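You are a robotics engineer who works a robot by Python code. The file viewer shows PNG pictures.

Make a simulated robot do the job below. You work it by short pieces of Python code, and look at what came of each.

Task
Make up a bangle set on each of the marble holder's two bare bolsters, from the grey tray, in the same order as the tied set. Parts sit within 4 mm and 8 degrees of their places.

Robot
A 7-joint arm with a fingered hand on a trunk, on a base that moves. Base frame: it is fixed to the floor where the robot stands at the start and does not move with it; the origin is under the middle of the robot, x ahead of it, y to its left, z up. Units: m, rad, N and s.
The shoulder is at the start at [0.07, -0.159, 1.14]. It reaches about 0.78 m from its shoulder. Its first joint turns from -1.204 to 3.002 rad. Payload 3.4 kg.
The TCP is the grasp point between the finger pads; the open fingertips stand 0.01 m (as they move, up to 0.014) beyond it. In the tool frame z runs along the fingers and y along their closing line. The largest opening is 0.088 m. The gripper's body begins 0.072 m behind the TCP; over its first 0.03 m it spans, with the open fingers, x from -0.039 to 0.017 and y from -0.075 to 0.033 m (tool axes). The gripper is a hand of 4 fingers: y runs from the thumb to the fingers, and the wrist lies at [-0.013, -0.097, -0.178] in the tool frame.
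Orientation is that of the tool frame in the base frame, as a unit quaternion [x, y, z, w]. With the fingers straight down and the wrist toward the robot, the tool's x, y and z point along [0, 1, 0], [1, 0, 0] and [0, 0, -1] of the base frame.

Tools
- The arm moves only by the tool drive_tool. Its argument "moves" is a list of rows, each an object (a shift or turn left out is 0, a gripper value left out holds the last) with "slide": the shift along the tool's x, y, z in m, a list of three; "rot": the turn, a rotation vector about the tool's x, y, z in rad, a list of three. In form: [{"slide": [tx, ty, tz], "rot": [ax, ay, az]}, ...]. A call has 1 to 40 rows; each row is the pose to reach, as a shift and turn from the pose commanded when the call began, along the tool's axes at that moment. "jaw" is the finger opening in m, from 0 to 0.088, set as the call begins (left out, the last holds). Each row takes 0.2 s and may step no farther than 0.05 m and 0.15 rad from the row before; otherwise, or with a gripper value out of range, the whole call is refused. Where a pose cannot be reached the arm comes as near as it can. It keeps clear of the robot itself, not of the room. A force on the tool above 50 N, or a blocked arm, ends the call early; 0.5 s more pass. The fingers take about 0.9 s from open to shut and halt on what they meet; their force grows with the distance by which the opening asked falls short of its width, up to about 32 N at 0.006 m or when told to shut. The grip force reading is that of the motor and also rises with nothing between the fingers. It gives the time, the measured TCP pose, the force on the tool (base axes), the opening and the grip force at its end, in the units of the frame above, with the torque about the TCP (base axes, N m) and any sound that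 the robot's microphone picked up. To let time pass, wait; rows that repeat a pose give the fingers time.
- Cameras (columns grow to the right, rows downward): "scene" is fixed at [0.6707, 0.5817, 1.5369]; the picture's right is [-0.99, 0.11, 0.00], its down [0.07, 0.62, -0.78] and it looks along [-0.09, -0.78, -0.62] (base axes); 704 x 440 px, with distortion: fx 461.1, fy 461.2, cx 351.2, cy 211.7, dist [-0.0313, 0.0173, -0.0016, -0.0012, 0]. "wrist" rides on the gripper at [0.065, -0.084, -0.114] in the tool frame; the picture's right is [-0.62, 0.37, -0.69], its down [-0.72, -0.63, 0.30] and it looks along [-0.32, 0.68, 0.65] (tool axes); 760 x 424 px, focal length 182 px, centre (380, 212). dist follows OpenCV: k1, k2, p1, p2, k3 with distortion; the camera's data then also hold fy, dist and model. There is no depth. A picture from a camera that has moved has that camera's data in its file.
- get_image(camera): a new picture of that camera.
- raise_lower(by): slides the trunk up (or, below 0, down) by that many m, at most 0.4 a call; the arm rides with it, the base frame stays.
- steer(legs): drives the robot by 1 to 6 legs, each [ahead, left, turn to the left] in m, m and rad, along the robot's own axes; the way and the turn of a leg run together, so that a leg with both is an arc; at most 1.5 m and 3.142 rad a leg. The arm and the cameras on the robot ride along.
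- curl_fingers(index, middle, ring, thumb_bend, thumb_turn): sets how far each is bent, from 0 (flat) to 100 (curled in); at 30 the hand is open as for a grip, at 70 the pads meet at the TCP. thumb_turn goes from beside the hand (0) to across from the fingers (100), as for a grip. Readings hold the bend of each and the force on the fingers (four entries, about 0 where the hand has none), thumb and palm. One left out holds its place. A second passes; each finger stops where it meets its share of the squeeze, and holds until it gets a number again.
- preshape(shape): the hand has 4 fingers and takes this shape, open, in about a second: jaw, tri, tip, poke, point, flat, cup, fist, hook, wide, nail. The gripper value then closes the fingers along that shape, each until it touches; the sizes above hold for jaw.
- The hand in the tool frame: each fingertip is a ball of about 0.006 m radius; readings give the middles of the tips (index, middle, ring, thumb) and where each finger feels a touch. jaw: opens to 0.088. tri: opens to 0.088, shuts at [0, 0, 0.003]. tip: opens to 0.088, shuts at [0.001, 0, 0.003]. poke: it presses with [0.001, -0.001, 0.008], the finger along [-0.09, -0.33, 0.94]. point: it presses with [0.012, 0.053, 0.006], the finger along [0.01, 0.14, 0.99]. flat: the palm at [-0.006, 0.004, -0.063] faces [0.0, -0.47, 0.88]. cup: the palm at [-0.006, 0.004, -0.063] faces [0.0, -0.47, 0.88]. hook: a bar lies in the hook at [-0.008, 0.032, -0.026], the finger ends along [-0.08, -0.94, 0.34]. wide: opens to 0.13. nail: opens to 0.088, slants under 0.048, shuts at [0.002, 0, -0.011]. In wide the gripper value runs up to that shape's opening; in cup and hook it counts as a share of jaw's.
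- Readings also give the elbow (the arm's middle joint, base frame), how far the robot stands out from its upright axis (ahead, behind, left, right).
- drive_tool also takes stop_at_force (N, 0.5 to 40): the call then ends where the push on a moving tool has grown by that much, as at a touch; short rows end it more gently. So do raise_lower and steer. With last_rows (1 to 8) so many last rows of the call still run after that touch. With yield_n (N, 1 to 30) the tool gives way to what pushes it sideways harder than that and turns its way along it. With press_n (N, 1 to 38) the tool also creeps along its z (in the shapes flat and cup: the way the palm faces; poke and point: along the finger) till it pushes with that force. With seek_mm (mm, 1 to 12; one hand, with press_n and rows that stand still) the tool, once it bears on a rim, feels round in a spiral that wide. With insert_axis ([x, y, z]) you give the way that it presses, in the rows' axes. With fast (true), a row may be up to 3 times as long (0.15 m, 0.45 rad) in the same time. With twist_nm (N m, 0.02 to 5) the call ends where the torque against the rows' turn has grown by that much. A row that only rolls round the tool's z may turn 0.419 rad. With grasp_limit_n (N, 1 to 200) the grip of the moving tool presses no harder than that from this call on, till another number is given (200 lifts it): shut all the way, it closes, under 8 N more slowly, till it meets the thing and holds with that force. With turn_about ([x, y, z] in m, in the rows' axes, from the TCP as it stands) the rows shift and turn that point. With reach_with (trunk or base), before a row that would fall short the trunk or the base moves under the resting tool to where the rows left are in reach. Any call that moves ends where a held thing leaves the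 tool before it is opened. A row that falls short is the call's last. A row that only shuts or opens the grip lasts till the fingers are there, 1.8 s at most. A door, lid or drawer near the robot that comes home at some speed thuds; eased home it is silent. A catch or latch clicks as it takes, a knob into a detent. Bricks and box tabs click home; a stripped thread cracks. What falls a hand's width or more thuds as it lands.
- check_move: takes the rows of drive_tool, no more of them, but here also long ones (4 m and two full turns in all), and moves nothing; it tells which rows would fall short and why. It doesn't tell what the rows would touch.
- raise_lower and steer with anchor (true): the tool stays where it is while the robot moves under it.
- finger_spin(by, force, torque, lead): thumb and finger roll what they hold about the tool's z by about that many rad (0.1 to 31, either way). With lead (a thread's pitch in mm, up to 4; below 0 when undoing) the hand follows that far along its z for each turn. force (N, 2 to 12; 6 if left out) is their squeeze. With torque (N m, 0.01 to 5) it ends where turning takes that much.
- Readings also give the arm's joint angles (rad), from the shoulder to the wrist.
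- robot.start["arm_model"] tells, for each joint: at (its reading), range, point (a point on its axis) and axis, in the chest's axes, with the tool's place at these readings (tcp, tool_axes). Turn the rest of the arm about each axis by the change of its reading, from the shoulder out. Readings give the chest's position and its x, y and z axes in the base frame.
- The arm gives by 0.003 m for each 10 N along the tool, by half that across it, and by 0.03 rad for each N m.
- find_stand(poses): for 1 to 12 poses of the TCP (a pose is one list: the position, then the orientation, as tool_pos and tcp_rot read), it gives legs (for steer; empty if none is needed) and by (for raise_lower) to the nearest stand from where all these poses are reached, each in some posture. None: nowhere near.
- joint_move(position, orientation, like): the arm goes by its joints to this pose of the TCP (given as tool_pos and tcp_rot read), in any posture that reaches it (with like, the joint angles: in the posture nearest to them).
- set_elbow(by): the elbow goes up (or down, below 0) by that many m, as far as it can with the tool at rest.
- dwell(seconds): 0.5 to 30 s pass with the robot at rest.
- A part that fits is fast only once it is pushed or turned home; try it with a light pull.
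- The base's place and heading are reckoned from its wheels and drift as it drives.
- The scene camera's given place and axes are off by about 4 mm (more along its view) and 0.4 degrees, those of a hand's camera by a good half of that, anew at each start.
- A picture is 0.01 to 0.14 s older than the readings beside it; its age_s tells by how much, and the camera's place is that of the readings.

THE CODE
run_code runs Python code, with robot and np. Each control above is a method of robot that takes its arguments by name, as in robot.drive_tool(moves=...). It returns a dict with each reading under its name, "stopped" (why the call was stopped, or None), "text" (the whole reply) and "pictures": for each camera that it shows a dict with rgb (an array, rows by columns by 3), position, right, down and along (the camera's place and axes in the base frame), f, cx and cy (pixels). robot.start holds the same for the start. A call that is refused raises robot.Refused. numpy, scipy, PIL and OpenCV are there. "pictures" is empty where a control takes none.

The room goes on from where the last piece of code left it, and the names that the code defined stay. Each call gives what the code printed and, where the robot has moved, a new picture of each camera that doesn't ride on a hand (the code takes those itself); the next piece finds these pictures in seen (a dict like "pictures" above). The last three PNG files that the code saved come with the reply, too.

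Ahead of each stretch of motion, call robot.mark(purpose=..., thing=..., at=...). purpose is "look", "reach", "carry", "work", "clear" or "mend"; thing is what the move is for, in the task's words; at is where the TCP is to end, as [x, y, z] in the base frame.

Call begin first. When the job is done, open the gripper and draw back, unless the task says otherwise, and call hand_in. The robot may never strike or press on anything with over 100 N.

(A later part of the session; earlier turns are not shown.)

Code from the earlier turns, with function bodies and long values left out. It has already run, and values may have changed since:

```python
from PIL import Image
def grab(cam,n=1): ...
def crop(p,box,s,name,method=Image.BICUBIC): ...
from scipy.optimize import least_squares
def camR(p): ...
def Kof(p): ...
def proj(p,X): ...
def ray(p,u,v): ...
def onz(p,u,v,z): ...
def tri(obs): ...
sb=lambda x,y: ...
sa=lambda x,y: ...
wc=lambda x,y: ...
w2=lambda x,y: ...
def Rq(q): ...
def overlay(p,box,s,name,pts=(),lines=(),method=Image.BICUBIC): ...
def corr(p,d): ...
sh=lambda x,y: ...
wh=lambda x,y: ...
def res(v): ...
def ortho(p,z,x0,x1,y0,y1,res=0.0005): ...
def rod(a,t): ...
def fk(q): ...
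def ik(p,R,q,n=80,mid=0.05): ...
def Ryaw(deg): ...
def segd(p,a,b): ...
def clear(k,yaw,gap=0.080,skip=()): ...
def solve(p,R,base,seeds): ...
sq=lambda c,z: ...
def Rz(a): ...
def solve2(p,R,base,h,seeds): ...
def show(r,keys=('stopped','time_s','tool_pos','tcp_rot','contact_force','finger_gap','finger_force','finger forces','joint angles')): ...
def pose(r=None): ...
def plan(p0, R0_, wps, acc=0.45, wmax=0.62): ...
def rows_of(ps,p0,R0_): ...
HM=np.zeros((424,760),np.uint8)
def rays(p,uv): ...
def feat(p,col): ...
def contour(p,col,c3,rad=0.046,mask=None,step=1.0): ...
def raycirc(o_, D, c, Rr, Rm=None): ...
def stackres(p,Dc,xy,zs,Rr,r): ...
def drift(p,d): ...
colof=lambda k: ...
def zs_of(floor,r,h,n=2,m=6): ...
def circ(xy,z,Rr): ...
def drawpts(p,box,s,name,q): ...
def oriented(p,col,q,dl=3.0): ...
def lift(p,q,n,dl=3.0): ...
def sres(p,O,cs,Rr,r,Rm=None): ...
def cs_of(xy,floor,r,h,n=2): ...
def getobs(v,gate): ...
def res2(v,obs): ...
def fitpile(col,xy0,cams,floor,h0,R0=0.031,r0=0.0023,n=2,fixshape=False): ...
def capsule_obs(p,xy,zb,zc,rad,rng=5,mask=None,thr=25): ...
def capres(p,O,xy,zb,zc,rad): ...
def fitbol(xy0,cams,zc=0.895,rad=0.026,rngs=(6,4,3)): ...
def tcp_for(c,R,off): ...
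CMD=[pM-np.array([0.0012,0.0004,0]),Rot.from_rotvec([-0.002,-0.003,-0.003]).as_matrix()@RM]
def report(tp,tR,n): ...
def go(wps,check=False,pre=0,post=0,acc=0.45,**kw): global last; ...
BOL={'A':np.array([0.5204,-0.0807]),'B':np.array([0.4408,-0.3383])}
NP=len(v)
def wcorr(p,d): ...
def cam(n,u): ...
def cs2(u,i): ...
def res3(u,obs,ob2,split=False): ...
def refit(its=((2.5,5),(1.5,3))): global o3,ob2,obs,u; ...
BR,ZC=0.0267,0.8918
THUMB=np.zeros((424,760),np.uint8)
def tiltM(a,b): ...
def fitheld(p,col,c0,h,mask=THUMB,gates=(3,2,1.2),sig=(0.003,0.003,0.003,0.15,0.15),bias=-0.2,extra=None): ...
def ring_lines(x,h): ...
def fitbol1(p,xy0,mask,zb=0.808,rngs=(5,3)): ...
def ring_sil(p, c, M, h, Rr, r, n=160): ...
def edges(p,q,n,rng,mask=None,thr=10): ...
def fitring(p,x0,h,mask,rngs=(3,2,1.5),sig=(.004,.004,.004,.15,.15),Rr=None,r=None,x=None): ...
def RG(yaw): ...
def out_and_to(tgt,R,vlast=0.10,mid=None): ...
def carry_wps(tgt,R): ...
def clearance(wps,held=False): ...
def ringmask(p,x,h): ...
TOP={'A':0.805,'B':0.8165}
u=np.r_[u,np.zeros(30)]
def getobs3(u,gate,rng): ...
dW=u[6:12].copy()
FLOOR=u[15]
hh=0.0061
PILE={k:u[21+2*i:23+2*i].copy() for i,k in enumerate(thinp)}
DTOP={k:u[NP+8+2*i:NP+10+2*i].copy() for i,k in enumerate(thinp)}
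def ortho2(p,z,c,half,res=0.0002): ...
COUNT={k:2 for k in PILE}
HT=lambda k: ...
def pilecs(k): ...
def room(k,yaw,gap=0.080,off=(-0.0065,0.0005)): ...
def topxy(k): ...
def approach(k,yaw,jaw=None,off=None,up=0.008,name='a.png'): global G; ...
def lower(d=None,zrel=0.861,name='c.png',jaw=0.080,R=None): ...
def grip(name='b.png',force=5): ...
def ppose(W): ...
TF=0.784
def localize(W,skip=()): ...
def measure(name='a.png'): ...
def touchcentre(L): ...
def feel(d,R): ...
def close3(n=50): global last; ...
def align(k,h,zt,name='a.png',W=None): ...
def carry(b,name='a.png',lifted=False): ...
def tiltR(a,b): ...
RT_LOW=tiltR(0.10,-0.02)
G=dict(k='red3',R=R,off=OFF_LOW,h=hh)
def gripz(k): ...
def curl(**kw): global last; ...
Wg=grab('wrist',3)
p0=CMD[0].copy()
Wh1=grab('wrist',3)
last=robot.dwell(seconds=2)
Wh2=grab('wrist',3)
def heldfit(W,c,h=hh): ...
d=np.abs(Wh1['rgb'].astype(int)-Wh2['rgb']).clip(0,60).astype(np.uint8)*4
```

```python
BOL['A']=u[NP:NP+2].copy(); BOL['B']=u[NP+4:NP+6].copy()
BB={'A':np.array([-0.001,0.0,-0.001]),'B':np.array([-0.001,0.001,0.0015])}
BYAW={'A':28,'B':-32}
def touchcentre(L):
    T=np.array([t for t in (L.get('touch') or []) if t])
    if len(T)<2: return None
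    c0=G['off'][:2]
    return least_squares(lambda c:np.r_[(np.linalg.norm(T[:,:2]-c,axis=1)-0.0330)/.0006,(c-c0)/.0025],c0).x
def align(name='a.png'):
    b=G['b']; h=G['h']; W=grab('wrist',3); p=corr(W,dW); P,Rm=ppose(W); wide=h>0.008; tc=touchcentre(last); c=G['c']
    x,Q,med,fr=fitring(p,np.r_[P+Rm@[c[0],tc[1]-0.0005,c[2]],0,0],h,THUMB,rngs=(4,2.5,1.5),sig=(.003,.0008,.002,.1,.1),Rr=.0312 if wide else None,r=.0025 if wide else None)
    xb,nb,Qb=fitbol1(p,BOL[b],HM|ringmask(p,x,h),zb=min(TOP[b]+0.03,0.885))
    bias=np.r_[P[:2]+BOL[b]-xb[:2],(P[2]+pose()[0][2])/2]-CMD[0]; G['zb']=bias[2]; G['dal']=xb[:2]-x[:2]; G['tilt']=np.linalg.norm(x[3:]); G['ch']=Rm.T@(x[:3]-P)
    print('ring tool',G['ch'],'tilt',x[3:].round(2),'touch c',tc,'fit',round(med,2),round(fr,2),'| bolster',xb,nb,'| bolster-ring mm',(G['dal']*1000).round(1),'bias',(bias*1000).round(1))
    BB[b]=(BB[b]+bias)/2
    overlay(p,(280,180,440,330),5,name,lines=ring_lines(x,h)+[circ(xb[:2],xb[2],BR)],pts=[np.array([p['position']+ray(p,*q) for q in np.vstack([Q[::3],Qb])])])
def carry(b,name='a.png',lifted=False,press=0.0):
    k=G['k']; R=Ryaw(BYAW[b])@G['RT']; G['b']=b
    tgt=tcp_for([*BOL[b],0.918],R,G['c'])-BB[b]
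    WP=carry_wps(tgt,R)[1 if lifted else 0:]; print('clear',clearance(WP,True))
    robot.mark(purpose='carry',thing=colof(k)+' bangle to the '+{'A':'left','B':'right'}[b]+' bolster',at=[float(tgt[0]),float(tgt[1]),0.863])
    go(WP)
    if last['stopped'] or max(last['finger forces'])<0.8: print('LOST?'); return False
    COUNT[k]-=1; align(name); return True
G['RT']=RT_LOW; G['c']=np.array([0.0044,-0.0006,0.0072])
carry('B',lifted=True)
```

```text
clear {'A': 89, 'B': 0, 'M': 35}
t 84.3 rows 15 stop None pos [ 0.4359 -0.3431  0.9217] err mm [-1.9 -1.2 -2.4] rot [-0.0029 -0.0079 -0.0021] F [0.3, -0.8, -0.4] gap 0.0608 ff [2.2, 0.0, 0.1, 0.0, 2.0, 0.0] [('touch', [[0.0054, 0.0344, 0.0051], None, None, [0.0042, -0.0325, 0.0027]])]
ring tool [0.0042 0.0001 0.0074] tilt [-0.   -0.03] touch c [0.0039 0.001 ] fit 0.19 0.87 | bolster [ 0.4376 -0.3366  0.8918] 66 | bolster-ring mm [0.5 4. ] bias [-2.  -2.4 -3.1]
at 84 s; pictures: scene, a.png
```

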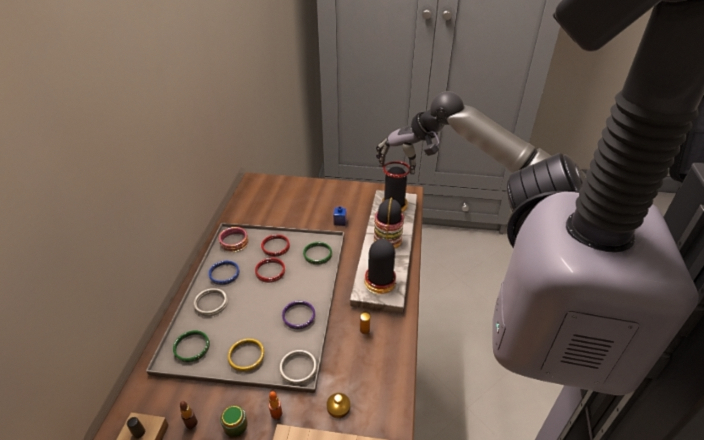

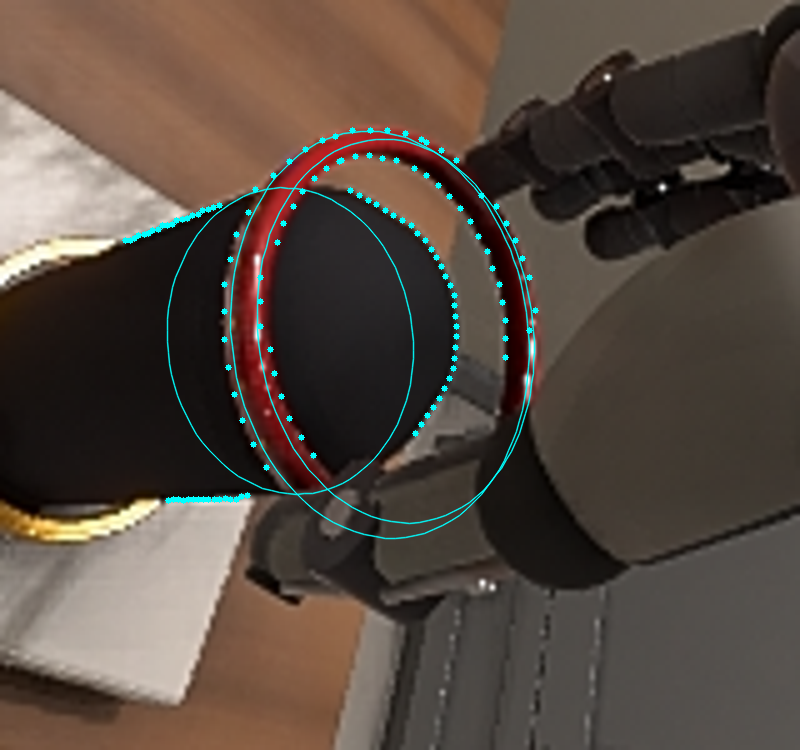

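```python
def lower(zrel=0.864,name='c.png',jaw=0.080,gain=0.9,R=None):
    b=G['b']; d=G['dal']*gain; R=CMD[1] if R is None else R
    c=CMD[0][:2]+d; zend=zrel-G['zb']
    go([([*c,CMD[0][2]-0.008],R,0.035,0.004),([*c,zend],R,0.06,0)])
    W=G['Wl']=grab('wrist',2); ff=last['finger forces']; ok=(not last['stopped']) and max(ff)>0.8 and np.linalg.norm(last['contact_force'])<4
    try:
        p=corr(W,dW); P,Rm=ppose(W); xr=np.r_[P+Rm@G['ch'],0,0]; xb,nb,_=fitbol1(p,BOL[b],HM|ringmask(p,xr,G['h']),zb=min(TOP[b]+0.02,0.87)); print('low: bolster-ring mm',((xb[:2]-xr[:2])*1000).round(1),nb,'z',P[2].round(4))
    except Exception as e: print(e)
    ims=[W['rgb'][180:340,260:440]]
    if ok:
        robot.mark(purpose='clear',thing=colof(G['k'])+' bangle on the bolster',at=[float(a) for a in pose()[0]])
        go([],pre=1,jaw=jaw); G['Wr']=grab('wrist',2); ims.append(G['Wr']['rgb'][180:340,260:440]); TOP[b]+=G['h']
    im=np.hstack(ims); Image.fromarray(im).resize((im.shape[1]*4,640),Image.BICUBIC).save(name); return ok
lower(0.865)
```

```text
t 86.1 rows 6 stop None pos [ 0.4354 -0.3397  0.8651] err mm [-2.8 -1.4 -3. ] rot [-0.0002 -0.0087 -0.0022] F [-0.2, -1.4, -0.4] gap 0.0608 ff [2.2, 0.0, 0.0, 0.0, 2.2, 0.0] [('touch', [[0.005, 0.0344, 0.0051], None, None, [0.0033, -0.0329, 0.0031]])]
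low: bolster-ring mm [-1.1 -1.4] 0 z 0.8661
t 86.9 rows 1 stop None pos [ 0.4355 -0.3395  0.8652] err mm [-2.7 -1.2 -2.9] rot [-0.0019 -0.0096 -0.0003] F [-0.3, 0.8, 0.3] gap 0.0776 ff [0.0, 0.1, 0.1, 0.0, 0.0, 0.0] [('mean force', [0.1, -0.18, -0.07])]
at 87 s; pictures: scene, c.png
```

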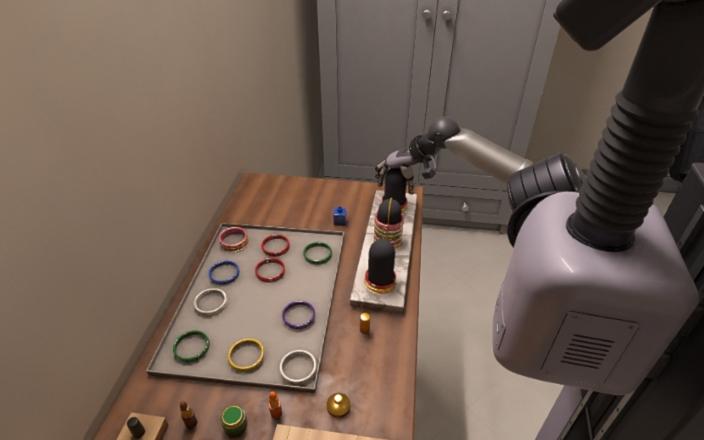

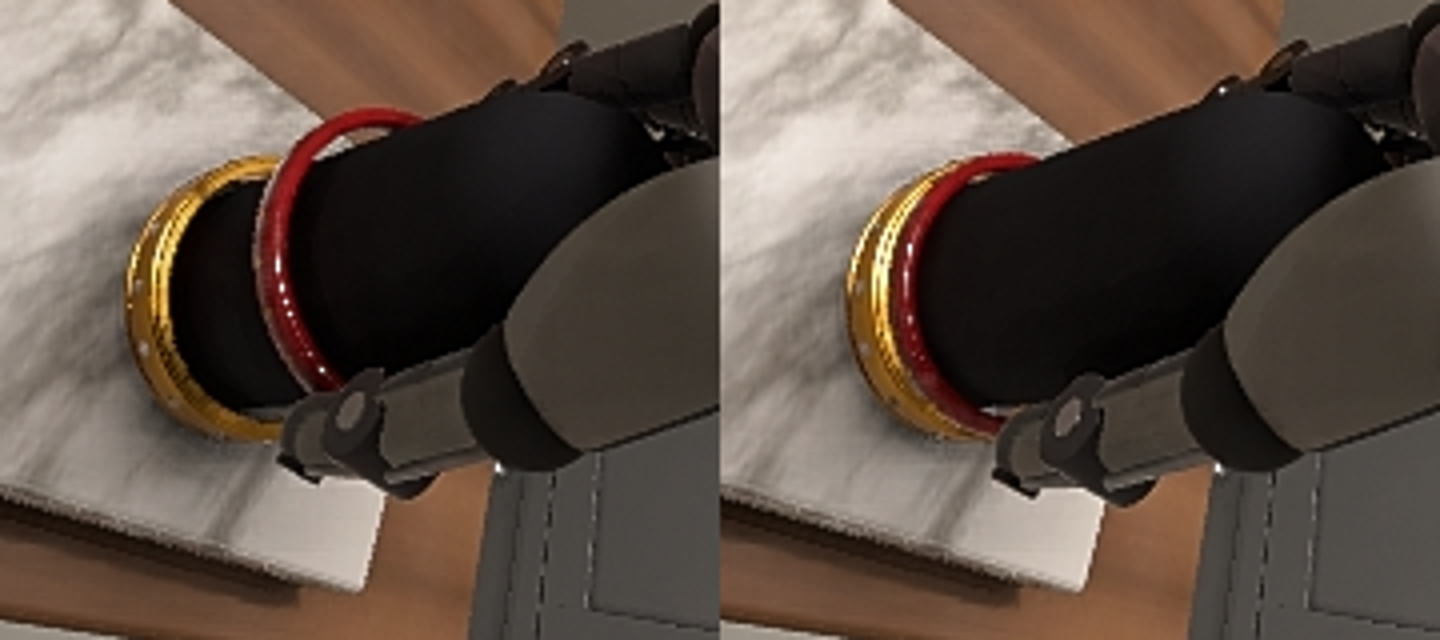

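```python
OFF_TOP=np.array([-0.007,0.0005,0.0028]); RT_TOP=tiltR(-0.09,-0.015)
OFF_LOW=np.array([0.0035,-0.0005,0.0050])
def gripz(k):
    n=COUNT[k]; h=HT(k)
    if h>.008: return max(TF+(n-.5)*h,TF+0.0080)
    return TF+(0.0103 if n==2 else 0.0064)
BIAS=np.array([-0.001,0.0,-0.0005])
def approach(k,yaw,jaw=None,doff=(0,0,0),up=0.007,name='a.png',check=False):
    global G
    low=COUNT[k]==1 and HT(k)<.008; RTk=RT_LOW if low else RT_TOP; off=(OFF_LOW if low else OFF_TOP)+doff
    R=Ryaw(yaw)@RTk; T=tcp_for([*topxy(k),gripz(k)],R,off); G=dict(k=k,R=R,T=T,off=off,h=HT(k),RT=RTk,low=low)
    WP=out_and_to(T+[0,0,up]-BIAS,R,0.07); print('room',room(k,yaw,jaw or .08,off[:2]),'clear',clearance(WP))
    if check: go(WP+[(T-BIAS,R,0.05,0)],check=True); return
    robot.mark(purpose='reach',thing=colof(k)+' bangle on the grey tray',at=[float(a) for a in T])
    go(WP,**({'jaw':jaw} if jaw else {})); measure(name)
for y in (-70,-60,-50,-40,-30,-20,20,30,40,50): print(y,room('white1',y,0.08,OFF_TOP[:2]),room('white1',y,0.08,OFF_LOW[:2]))
approach('white1',-45,check=True)
```

```text
-70 [15 12  0 29] [14  3 -8 38]
-60 [11 19  5 35] [17  9 -5 45]
-50 [ 7 15 12 42] [12 16  2 53]
-40 [ 5 11 17 51] [ 8 15 10 61]
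-30 [ 4  8 12 59] [ 6 10 14 66]
-20 [ 4  6  7 67] [ 4  6  7 60]
20 [19 12  4 39] [13  5 -3 29]
30 [26 16  6 31] [18  8 -2 21]
40 [27 22 10 22] [24 13  1 13]
50 [23 29 16 14] [29 19  6  6]
room [ 6 13 16 46] clear {'A': 112, 'B': 11, 'M': 39}
19 every row is in reach
fingertips at the last pose, as now bent (base frame): [[0.912, -0.102, 0.794], [0.905, -0.118, 0.795], [0.895, -0.126, 0.796], [0.852, -0.048, 0.794]]
at 87 s; pictures: scene
```

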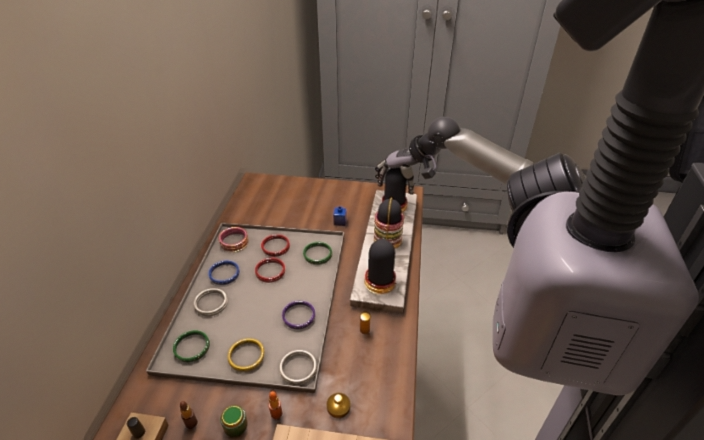

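```python
approach('white1',-54)
print(last['fingertips'],last['joint angles'])
```

```text
room [ 8 17  9 39] clear {'A': 111, 'B': 11, 'M': 39}
t 91.8 rows 19 stop None pos [ 0.8802 -0.079   0.8033] err mm [-1.3 -1.6 -1.9] rot [-0.0002 -0.0043  0.0005] F [0.2, -0.8, 0.6] gap 0.081 ff [0.1, 0.1, 0.1, 0.0, 0.0, 0.1] []
true [ 0.8808 -0.0789  0.8047] true-cmd [-0.7 -1.5 -0.5] true-reading [0.6 0.1 1.4] {'green1': 40, 'red1': 69, 'red2': 189, 'green2': 541} | ring-map mm [0.7 0.2] 0.25 0.8 | move mm [ 0.3  1.6 -7. ]
[[0.005, 0.0466, 0.0029], [-0.0097, 0.0461, 0.0026], [-0.0231, 0.0462, 0.0002], [-0.0003, -0.0468, 0.0013]] [1.649, 0.253, 0.777, 1.087, -1.93, -0.815, 1.819]
at 92 s; pictures: scene, a.png
```

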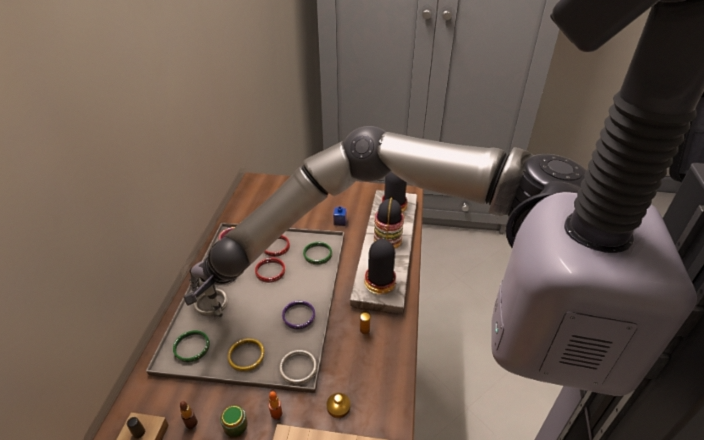

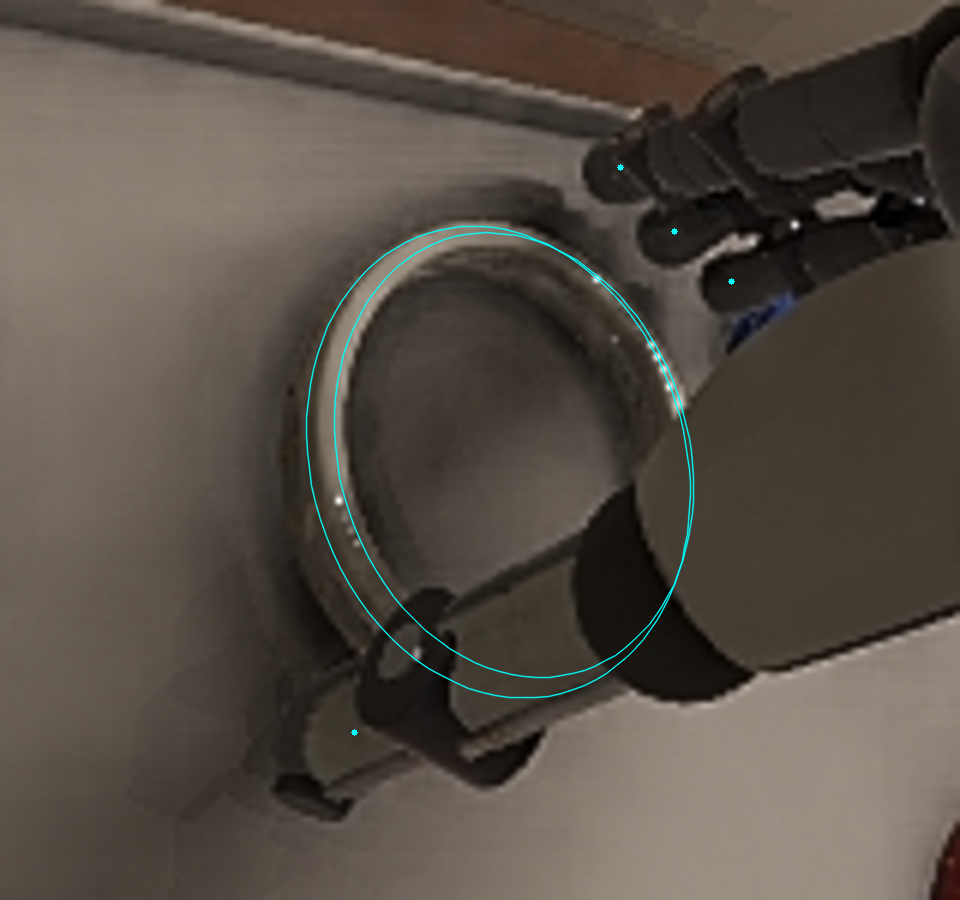

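```python
def after_grip(name):
    k=G['k']; h=G['h']; W=G['Wg']=grab('wrist',3); x,p,ob=localize(W,skip=(k,)); P,Rm=ppose(W); Pt=P+x[:3]
    tc=touchcentre(last); zmid=FLOOR+(COUNT[k]-.5)*h; dn=Rm.T@[0,0,-1.]
    c=np.array([tc[0]+.0004,tc[1]-.0005,0]); c[2]=(Pt[2]-zmid-dn[:2]@c[:2])/dn[2]; G['c']=c
    tz=Pt[2]-np.array(last['fingertips'])@dn-TF
    T=[None if t is None else round(float(1000*(np.array(t)-f)@dn),1) for t,f in zip(last['touch'],np.array(last['fingertips']))]
    print('true',Pt,'tip centres above floor mm',(tz*1000).round(1),'contact below centre mm',T,'ring in tool',c)
    crop(W,(300,190,430,320),5,name)
def grip(name='b.png',force=5,dz=-0.0004):
    go([(CMD[0]+G['d']+[0,0,dz],CMD[1],0.025,0)])
    if G['low']: curl(index=55,thumb_bend=55)
    else: go([],pre=1,jaw=0.0,grasp_limit_n=force)
    after_grip(name)
grip()
```

```text
t 92.7 rows 2 stop None pos [ 0.8806 -0.0785  0.7976] err mm [-1.2 -2.7 -0.2] rot [-0.0002 -0.0043  0.0005] F [-0.3, -0.5, -0.4] gap 0.081 ff [0.1, 0.0, 0.1, 0.1, 0.1, 0.0] []
t 94.2 rows 1 stop None pos [ 0.8806 -0.0784  0.7973] err mm [-1.2 -2.6 -0.5] rot [-0.0002 -0.0043  0.0005] F [-0.7, 0.4, -0.2] gap 0.0653 ff [0.5, 0.7, 1.3, 0.0, 2.4, 0.1] [('mean force', [-0.12, -0.09, -0.19]), ('touch', [[0.0041, 0.0308, 0.0039], [-0.0099, 0.0324, 0.0041], [-0.0223, 0.0292, 0.0014], [-0.0022, -0.034, 0.0021]])]
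true [ 0.8802 -0.0772  0.798 ] tip centres above floor mm [10.4 10.5 11.2  9.1] contact below centre mm [-0.5, 1.1, 0.3, -2.1] ring in tool [-0.0066 -0.0011  0.0024]
at 94 s; pictures: scene, b.png
```

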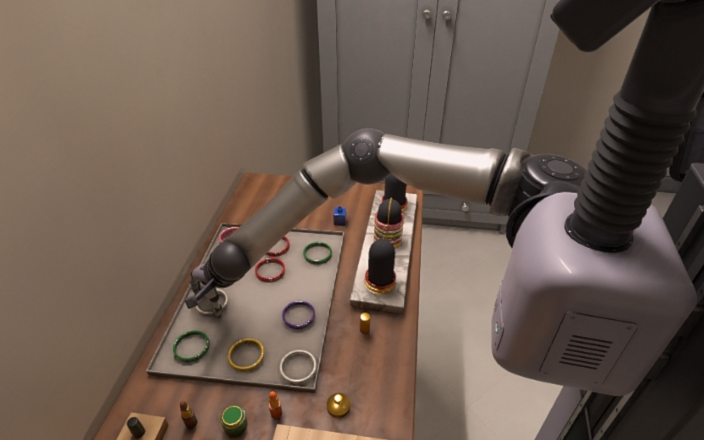

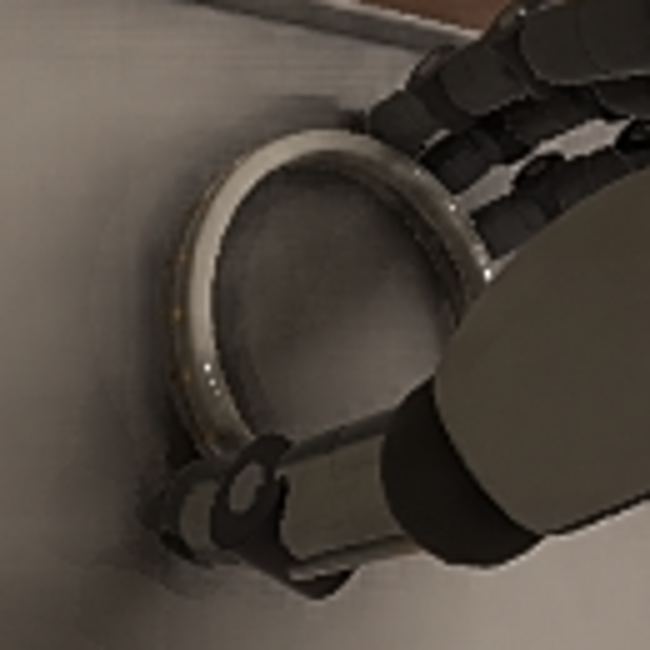

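```python
BB['B']=np.array([-0.002,-0.0024,-0.003])
carry('B')
crop(grab('scene',2),(160,140,430,390),4,'b.png')
```

```text
clear {'A': 112, 'B': 3, 'M': 39}
t 99.0 rows 17 stop None pos [ 0.4414 -0.3336  0.9212] err mm [-3.2 -3.3 -2.8] rot [ 0.0029 -0.0102 -0.0001] F [0.5, 0.3, -0.4] gap 0.0625 ff [1.4, 1.2, 1.1, 0.1, 3.4, 0.0] [('touch', [[0.0038, 0.0304, 0.0038], [-0.0098, 0.0329, 0.0031], [-0.0223, 0.0305, 0.001], [-0.0018, -0.0325, 0.0015]])]
ring tool [-0.0075 -0.002   0.0006] tilt [ 0.01 -0.02] touch c [-0.0089 -0.    ] fit 0.18 0.92 | bolster [ 0.4376 -0.3369  0.8919] 35 | bolster-ring mm [0.7 2.2] bias [-1.3 -4.3 -3. ]
at 99 s; pictures: scene, a.png, b.png
```

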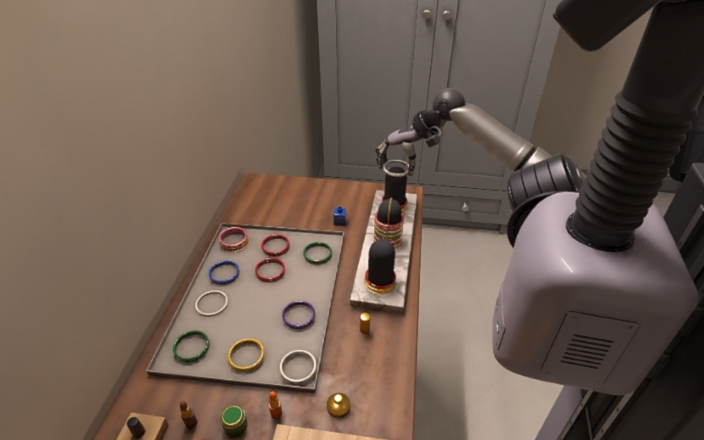

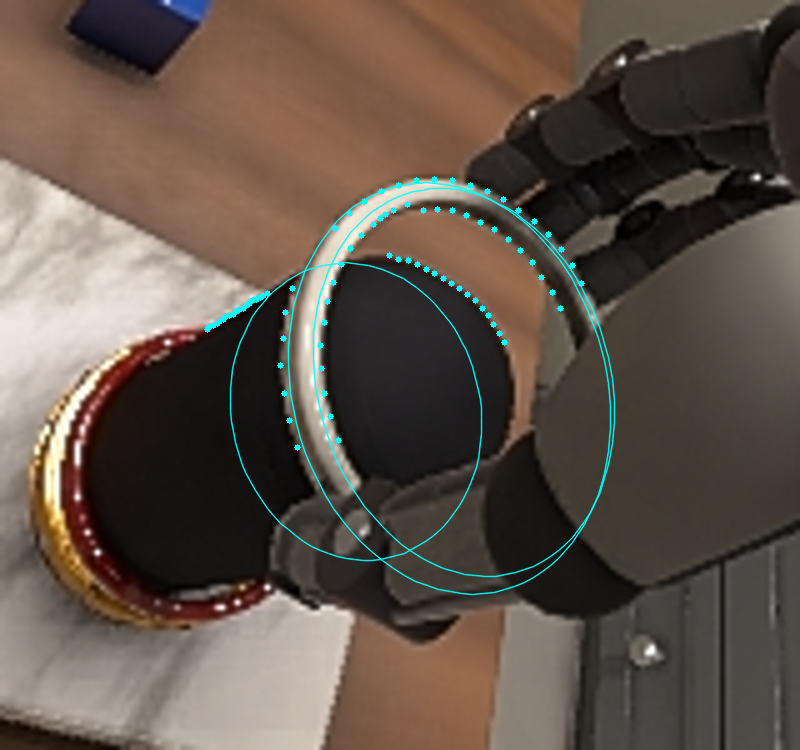

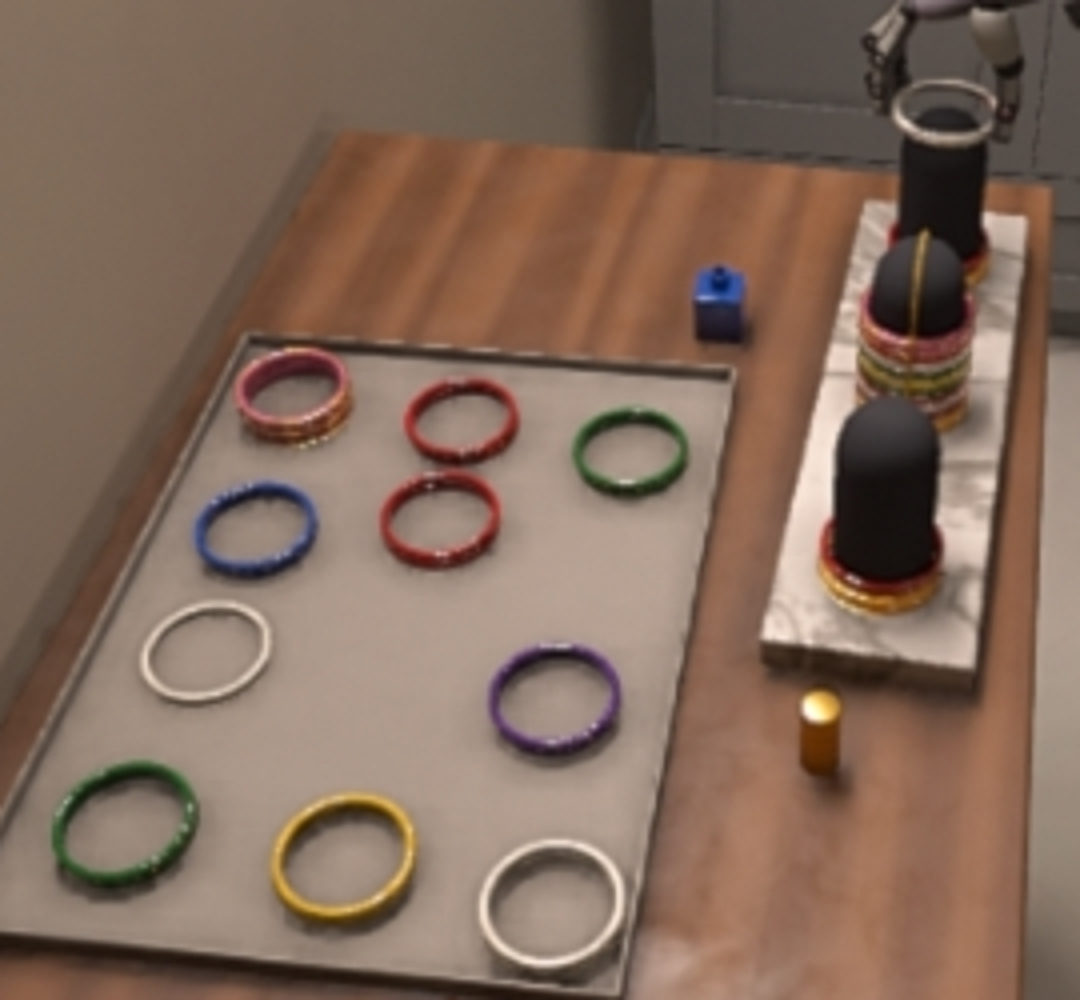

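```python
if lower(0.862,gain=0.65):
    print(room('white1',-42,0.08,OFF_LOW[:2]))
    approach('white1',-42)
    print(last['fingertips'],last['bend'])
```

```text
t 100.7 rows 6 stop None pos [ 0.4425 -0.3309  0.8614] err mm [-2.5 -2.1 -3.6] rot [ 0.0019 -0.0085 -0.0001] F [0.5, -0.7, -0.2] gap 0.06 ff [1.7, 1.4, 1.0, 0.0, 3.7, 0.1] [('touch', [[0.0039, 0.0314, 0.0026], [-0.0103, 0.0335, 0.0036], [-0.0204, 0.0296, 0.0011], [-0.0012, -0.033, 0.0025]])]
low: bolster-ring mm [ 1.3 -1.9] 0 z 0.8616
t 101.8 rows 1 stop None pos [ 0.4426 -0.3309  0.8615] err mm [-2.4 -2.1 -3.5] rot [ 0.003  -0.0101 -0.0028] F [-0.4, -0.2, 0.0] gap 0.0802 ff [0.0, 0.0, 0.0, 0.1, 0.0, 0.0] [('mean force', [0.09, 0.31, -0.14])]
[ 9 16  8 59]
room [ 9 16  8 59] clear {'A': 111, 'B': 11, 'M': 38}
t 107.1 rows 19 stop None pos [ 0.8737 -0.0871  0.8025] err mm [-0.9 -2.8 -0.7] rot [-0.0002 -0.0077 -0.0006] F [-0.4, -1.0, 0.6] gap 0.0802 ff [0.0, 0.1, 0.1, 0.0, 0.0, 0.0] []
true [ 0.8727 -0.0867  0.8034] true-cmd [-2.  -2.4  0.2] true-reading [-1.   0.4  0.9] {'red1': 127, 'red2': 204, 'green2': 534} | ring-map mm [-0.8  1.1] 0.13 0.89 | move mm [ 0.1  3.6 -7.7]
[[0.0043, 0.0457, 0.0034], [-0.0089, 0.0466, 0.0032], [-0.023, 0.0459, 0.0009], [0.0013, -0.0473, 0.0017]] [33.0, 34.0, 34.0, 34.0, 97.0]
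at 107 s; pictures: scene, c.png, a.png
```

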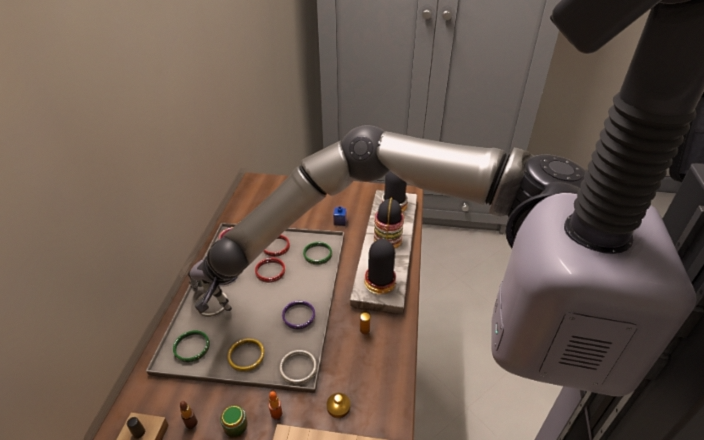

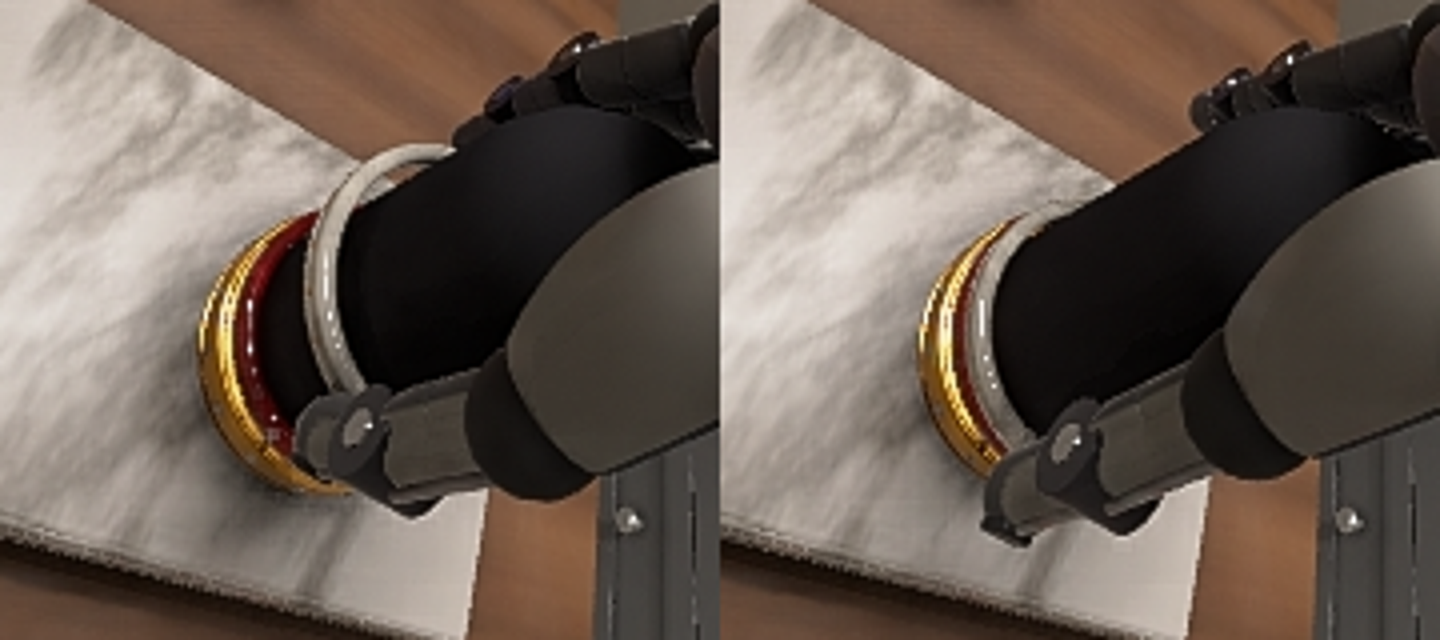

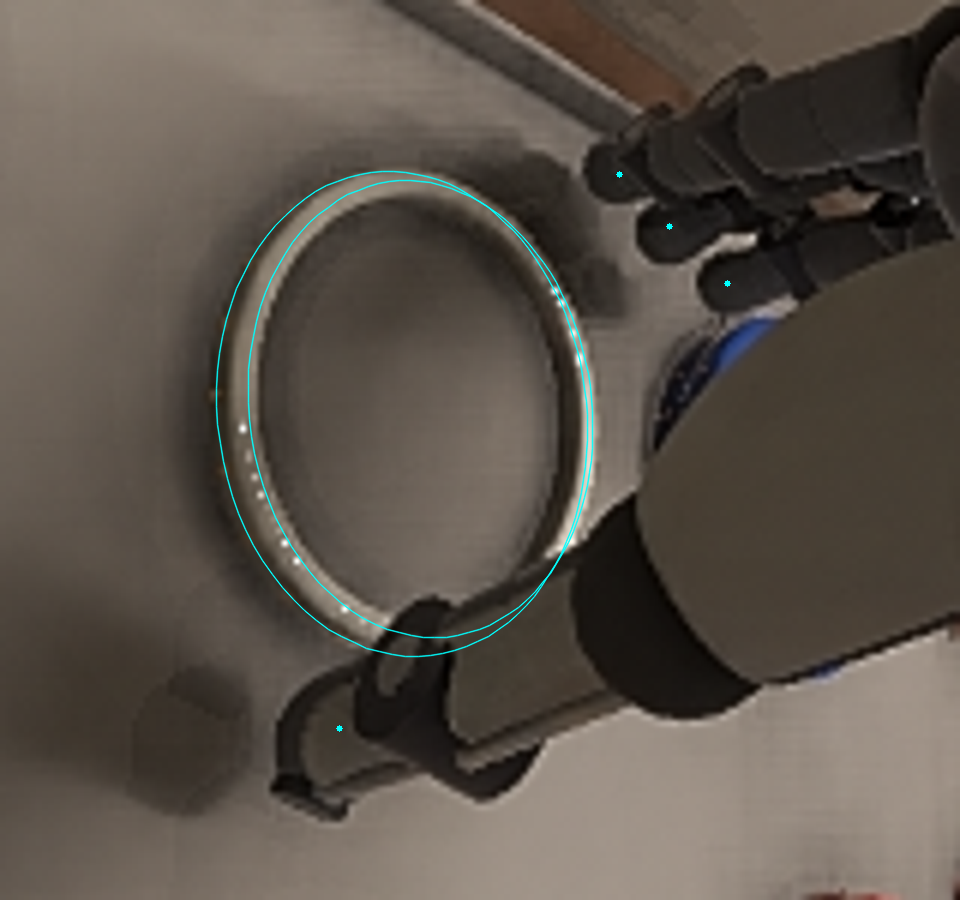

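```python
grip(dz=0.0)
```

```text
t 108.0 rows 2 stop None pos [ 0.8728 -0.082   0.7954] err mm [-2.  -1.3 -0.1] rot [-0.0002 -0.0077 -0.0006] F [-0.9, 0.2, -1.1] gap 0.0802 ff [0.0, 0.0, 0.1, 0.0, 0.0, 0.0] []
t 109.4 rows 0 stop None pos [ 0.8724 -0.0819  0.7954] err mm [-2.4 -1.2 -0.1] rot [-0.0002 -0.0077 -0.0006] F [0.4, -0.1, -0.5] gap 0.0625 ff [0.6, 0.0, 0.0, 0.0, 0.7, 0.0] [('mean force', [0.02, -0.07, 0.19]), ('touch', [[0.006, 0.0346, 0.0058], None, None, [0.0014, -0.0341, 0.0062]])]
bend [37.0, 34.0, 34.0, 35.0, 98.0] tips [[0.0054, 0.039, 0.0045], [-0.0089, 0.0466, 0.0032], [-0.023, 0.0459, 0.0009], [0.0012, -0.0379, 0.0041]] motor 1.0
true [ 0.8724 -0.082   0.7964] tip centres above floor mm [ 8.3 11.1 14.7  7.3] contact below centre mm [1.5, None, None, 2.0] ring in tool [ 0.004  -0.0003  0.0072]
at 109 s; pictures: scene, b.png
```

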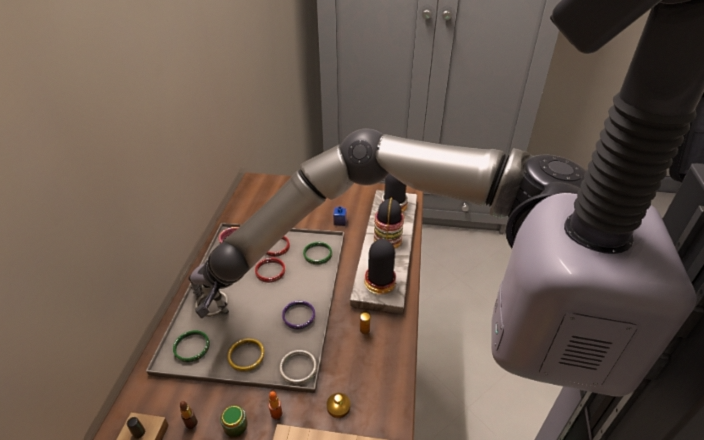

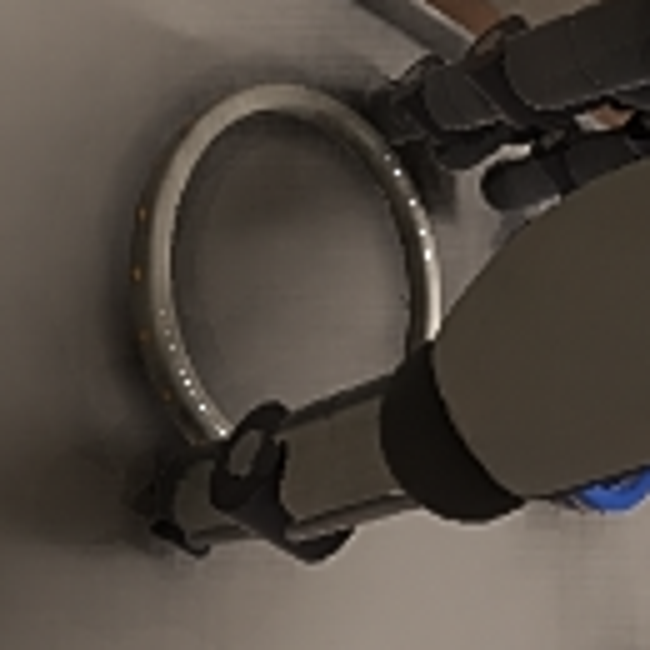

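```python
go([(CMD[0]+[0,0,-0.0027],CMD[1],0.012,0)])
print(last['fingertips'])
curl(index=55,thumb_bend=55)
after_grip('b.png')
```

```text
STOPPED time_s: 110.2
tool_pos: [0.8723, -0.0819, 0.7948]
tcp_rot: [0.913, 0.406, -0.038, 0.031]
contact_force: [-0.2, -1.1, 0.1]
torque: [0.04, 0.0, -0.01]
finger_gap: 0.0615
finger_force: 2.2
shape: fingers
bend: [36.0, 34.0, 34.0, 37.0, 98.0]
finger forces: [1.3, 0.0, 0.0, 0.0, 2.1, 0.0]
fingertips: [[0.0061, 0.0409, 0.0051], [-0.0089, 0.0466, 0.0032], [-0.023, 0.0459, 0.0009], [0.0014, -0.0348, 0.0044]]
touch: [[0.0057, 0.0361, 0.0047], -, -, [0.0025, -0.0341, 0.0068]]
joint angles: [1.66, 0.209, 0.705, 1.07, -1.887, -0.799, 1.573]
elbow: [0.562, -0.0473, 1.1384]
joints allow a turn about the tool's z of: [0.698, -0.524]
trunk travel left (down, up): [-0.758, 0.082]
robot x, y, heading: [0.3071, 0.2584, -0.358]
stands out: [0.71, 0.26, 0.26, 0.275]
chest position: [0.3051, 0.2585, 1.1363]
chest axes: [[0.936, -0.3521, -0.0009], [0.3521, 0.936, 0.0008], [0.0005, -0.001, 1.0]]
stopped in row 2: the held thing left the tool; the commanded pose is now the measured one
t 110.2 rows 2 stop stopped in row 2: the held thing left the tool; the commanded pose is now the measured one pos [ 0.8723 -0.0819  0.7948] err mm [-2.5 -1.2  2. ] rot [-0.0002 -0.0077 -0.0006] F [-0.2, -1.1, 0.1] gap 0.0615 ff [1.3, 0.0, 0.0, 0.0, 2.1, 0.0] [('touch', [[0.0057, 0.0361, 0.0047], None, None, [0.0025, -0.0341, 0.0068]]), ('stopped in row 2', 'the held thing left the tool; the commanded pose is now the measured one')]
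[[0.0061, 0.0409, 0.0051], [-0.0089, 0.0466, 0.0032], [-0.023, 0.0459, 0.0009], [0.0014, -0.0348, 0.0044]]
t 111.2 rows 0 stop None pos [ 0.8736 -0.0811  0.7962] err mm [-1.1 -0.4  1.3] rot [-0.0001 -0.0001 -0.0018] F [0.3, 0.1, 2.4] gap 0.058 ff [2.9, 0.0, 0.1, 0.0, 3.1, 0.0] [('mean force', [-0.09, 0.24, 0.88]), ('touch', [[0.005, 0.0424, 0.0072], None, None, [0.0015, -0.0229, 0.0034]])]
bend [33.0, 34.0, 34.0, 43.0, 98.0] tips [[0.0052, 0.0451, 0.0038], [-0.0089, 0.0466, 0.0032], [-0.023, 0.0459, 0.0009], [0.0027, -0.0285, 0.0042]] motor 3.2
true [ 0.8722 -0.0817  0.7975] tip centres above floor mm [10.4 12.3 15.9  8.3] contact below centre mm [3.4, None, None, -1.1] ring in tool [0.0048 0.0089 0.0085]
at 111 s; pictures: scene, b.png
```

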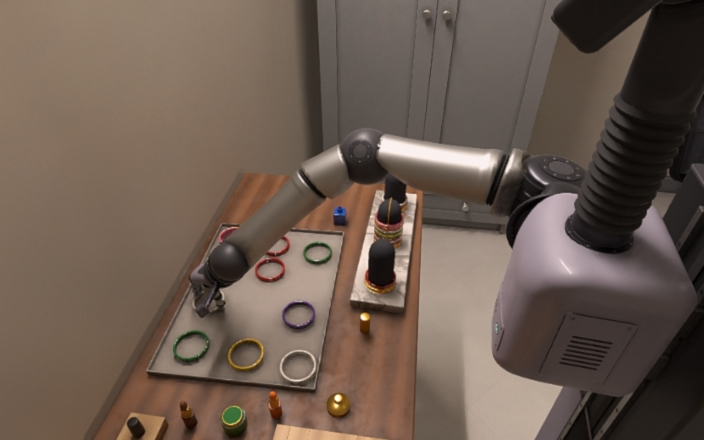

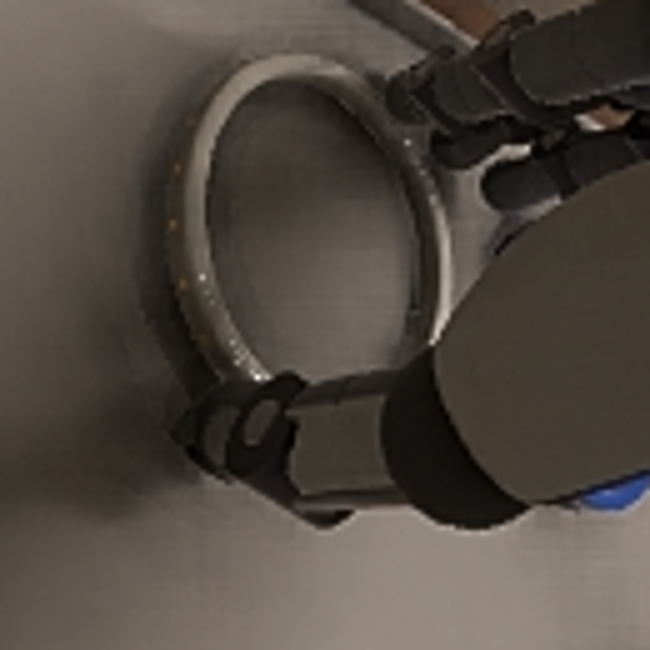

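```python
RT_LOW=tiltR(0.16,-0.024); OFF_LOW=np.array([0.004,-0.0005,0.0035])
P,Rm=pose(); CMD[:]=[np.array([0.8723,-0.0819,0.7948]),Rm]
robot.mark(purpose='mend',thing='white bangle on the tray, badly pinched: grip anew',at=[0.878,-0.087,0.794])
R=Ryaw(-42)@RT_LOW; c=CMD[0]+Rm@np.array([0,0.006,0]); c[2]=CMD[0][2]+0.005
go([(c,R,0.02,0)],pre=2,jaw=0.080)
PILE['white1']=(np.array([0.8722,-0.0817,0.7975])+Rm@np.array([0.0048,0.008,0.0085]))[:2]; DTOP['white1']*=0
def gripz(k):
    n=COUNT[k]; h=HT(k)
    if h>.008: return max(TF+(n-.5)*h,TF+0.0080)
    return TF+(0.0103 if n==2 else 0.0060)
G.update(R=R,off=OFF_LOW,RT=RT_LOW); measure(); print(last['fingertips'],last['bend'])
```

```text
t 112.6 rows 4 stop None pos [ 0.8774 -0.0867  0.8018] err mm [ 0.6 -0.8  2. ] rot [ 0.0014 -0.0028 -0.001 ] F [0.0, 1.1, 0.2] gap 0.0796 ff [0.0, 0.0, 0.0, 0.0, 0.0, 0.0] []
true [ 0.8769 -0.0864  0.801 ] true-cmd [ 0.2 -0.5  1.2] true-reading [-0.5  0.3 -0.8] {'red1': 129, 'red2': 197, 'green2': 554} | ring-map mm [ 0.4 -2.5] 0.12 0.92 | move mm [ 2.5 -3.2 -6.9]
[[0.0056, 0.0457, 0.0029], [-0.0089, 0.0466, 0.0032], [-0.023, 0.0459, 0.0009], [0.0002, -0.045, 0.0023]] [34.0, 33.0, 34.0, 33.0, 97.0]
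at 113 s; pictures: scene, a.png
```

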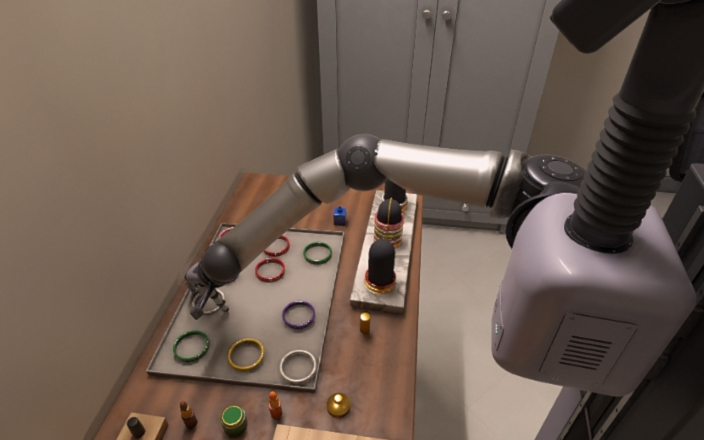

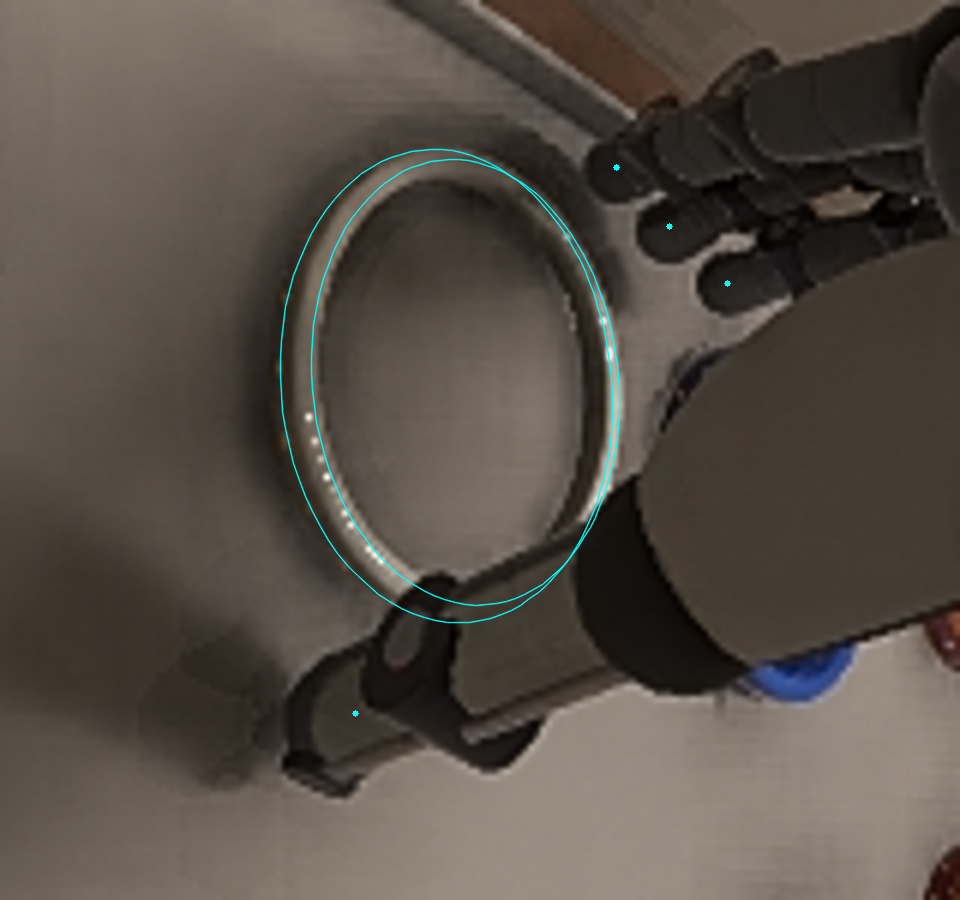

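```python
PILE['white1']=PILE['white1']+[0.0004,-0.0025]
print(room('white1',-42,0.073,OFF_LOW[:2]))
def grip(name='b.png',force=5,dz=-0.0004):
    d=G['d']
    if G['low']:
        go([(CMD[0]+[d[0],d[1],d[2]*0.4],CMD[1],0.025,0.002),(CMD[0]+d+[0,0,dz],CMD[1],0.02,0)],jaw=0.073); print(last['fingertips'])
        go([],pre=1,jaw=0.060,grasp_limit_n=6)
    else:
        go([(CMD[0]+d+[0,0,dz],CMD[1],0.025,0)])
        go([],pre=1,jaw=0.0,grasp_limit_n=force)
    print(last['fingertips'],last['finger_force']); after_grip(name)
grip(dz=0.0)
```

```text
[ 5 12  9 61]
t 113.7 rows 2 stop None pos [ 0.8791 -0.0907  0.7939] err mm [-0.2 -1.6  1. ] rot [ 0.0014 -0.0028 -0.001 ] F [-0.1, 0.7, -0.3] gap 0.0744 ff [0.0, 0.0, 0.0, 0.0, 0.4, 0.0] [('touch', [None, None, None, [0.0007, -0.0437, 0.0091]])]
[[0.0054, 0.0419, 0.0043], [-0.0081, 0.0432, 0.0035], [-0.0224, 0.0436, 0.0012], [0.0003, -0.0433, 0.0037]]
t 115.2 rows 1 stop None pos [ 0.8786 -0.0893  0.7954] err mm [-0.7 -0.2  2.5] rot [ 0.0024 -0.0002 -0.0012] F [-0.6, 0.2, 2.4] gap 0.063 ff [2.6, 0.9, 0.0, 0.1, 4.9, 0.2] [('mean force', [-0.52, 0.19, 1.24]), ('touch', [[0.0063, 0.0358, 0.0048], [-0.0072, 0.0328, 0.0059], None, [0.0005, -0.0333, 0.0055]])]
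[[0.0049, 0.0387, 0.0041], [-0.0088, 0.036, 0.0032], [-0.0226, 0.0335, 0.0009], [0.0006, -0.0355, 0.0025]] 6.1
true [ 0.8786 -0.0894  0.7958] tip centres above floor mm [ 7.7 10.7 15.1  8.5] contact below centre mm [1.0, 3.0, None, 2.9] ring in tool [0.0036 0.0008 0.0065]
at 115 s; pictures: scene, b.png
```

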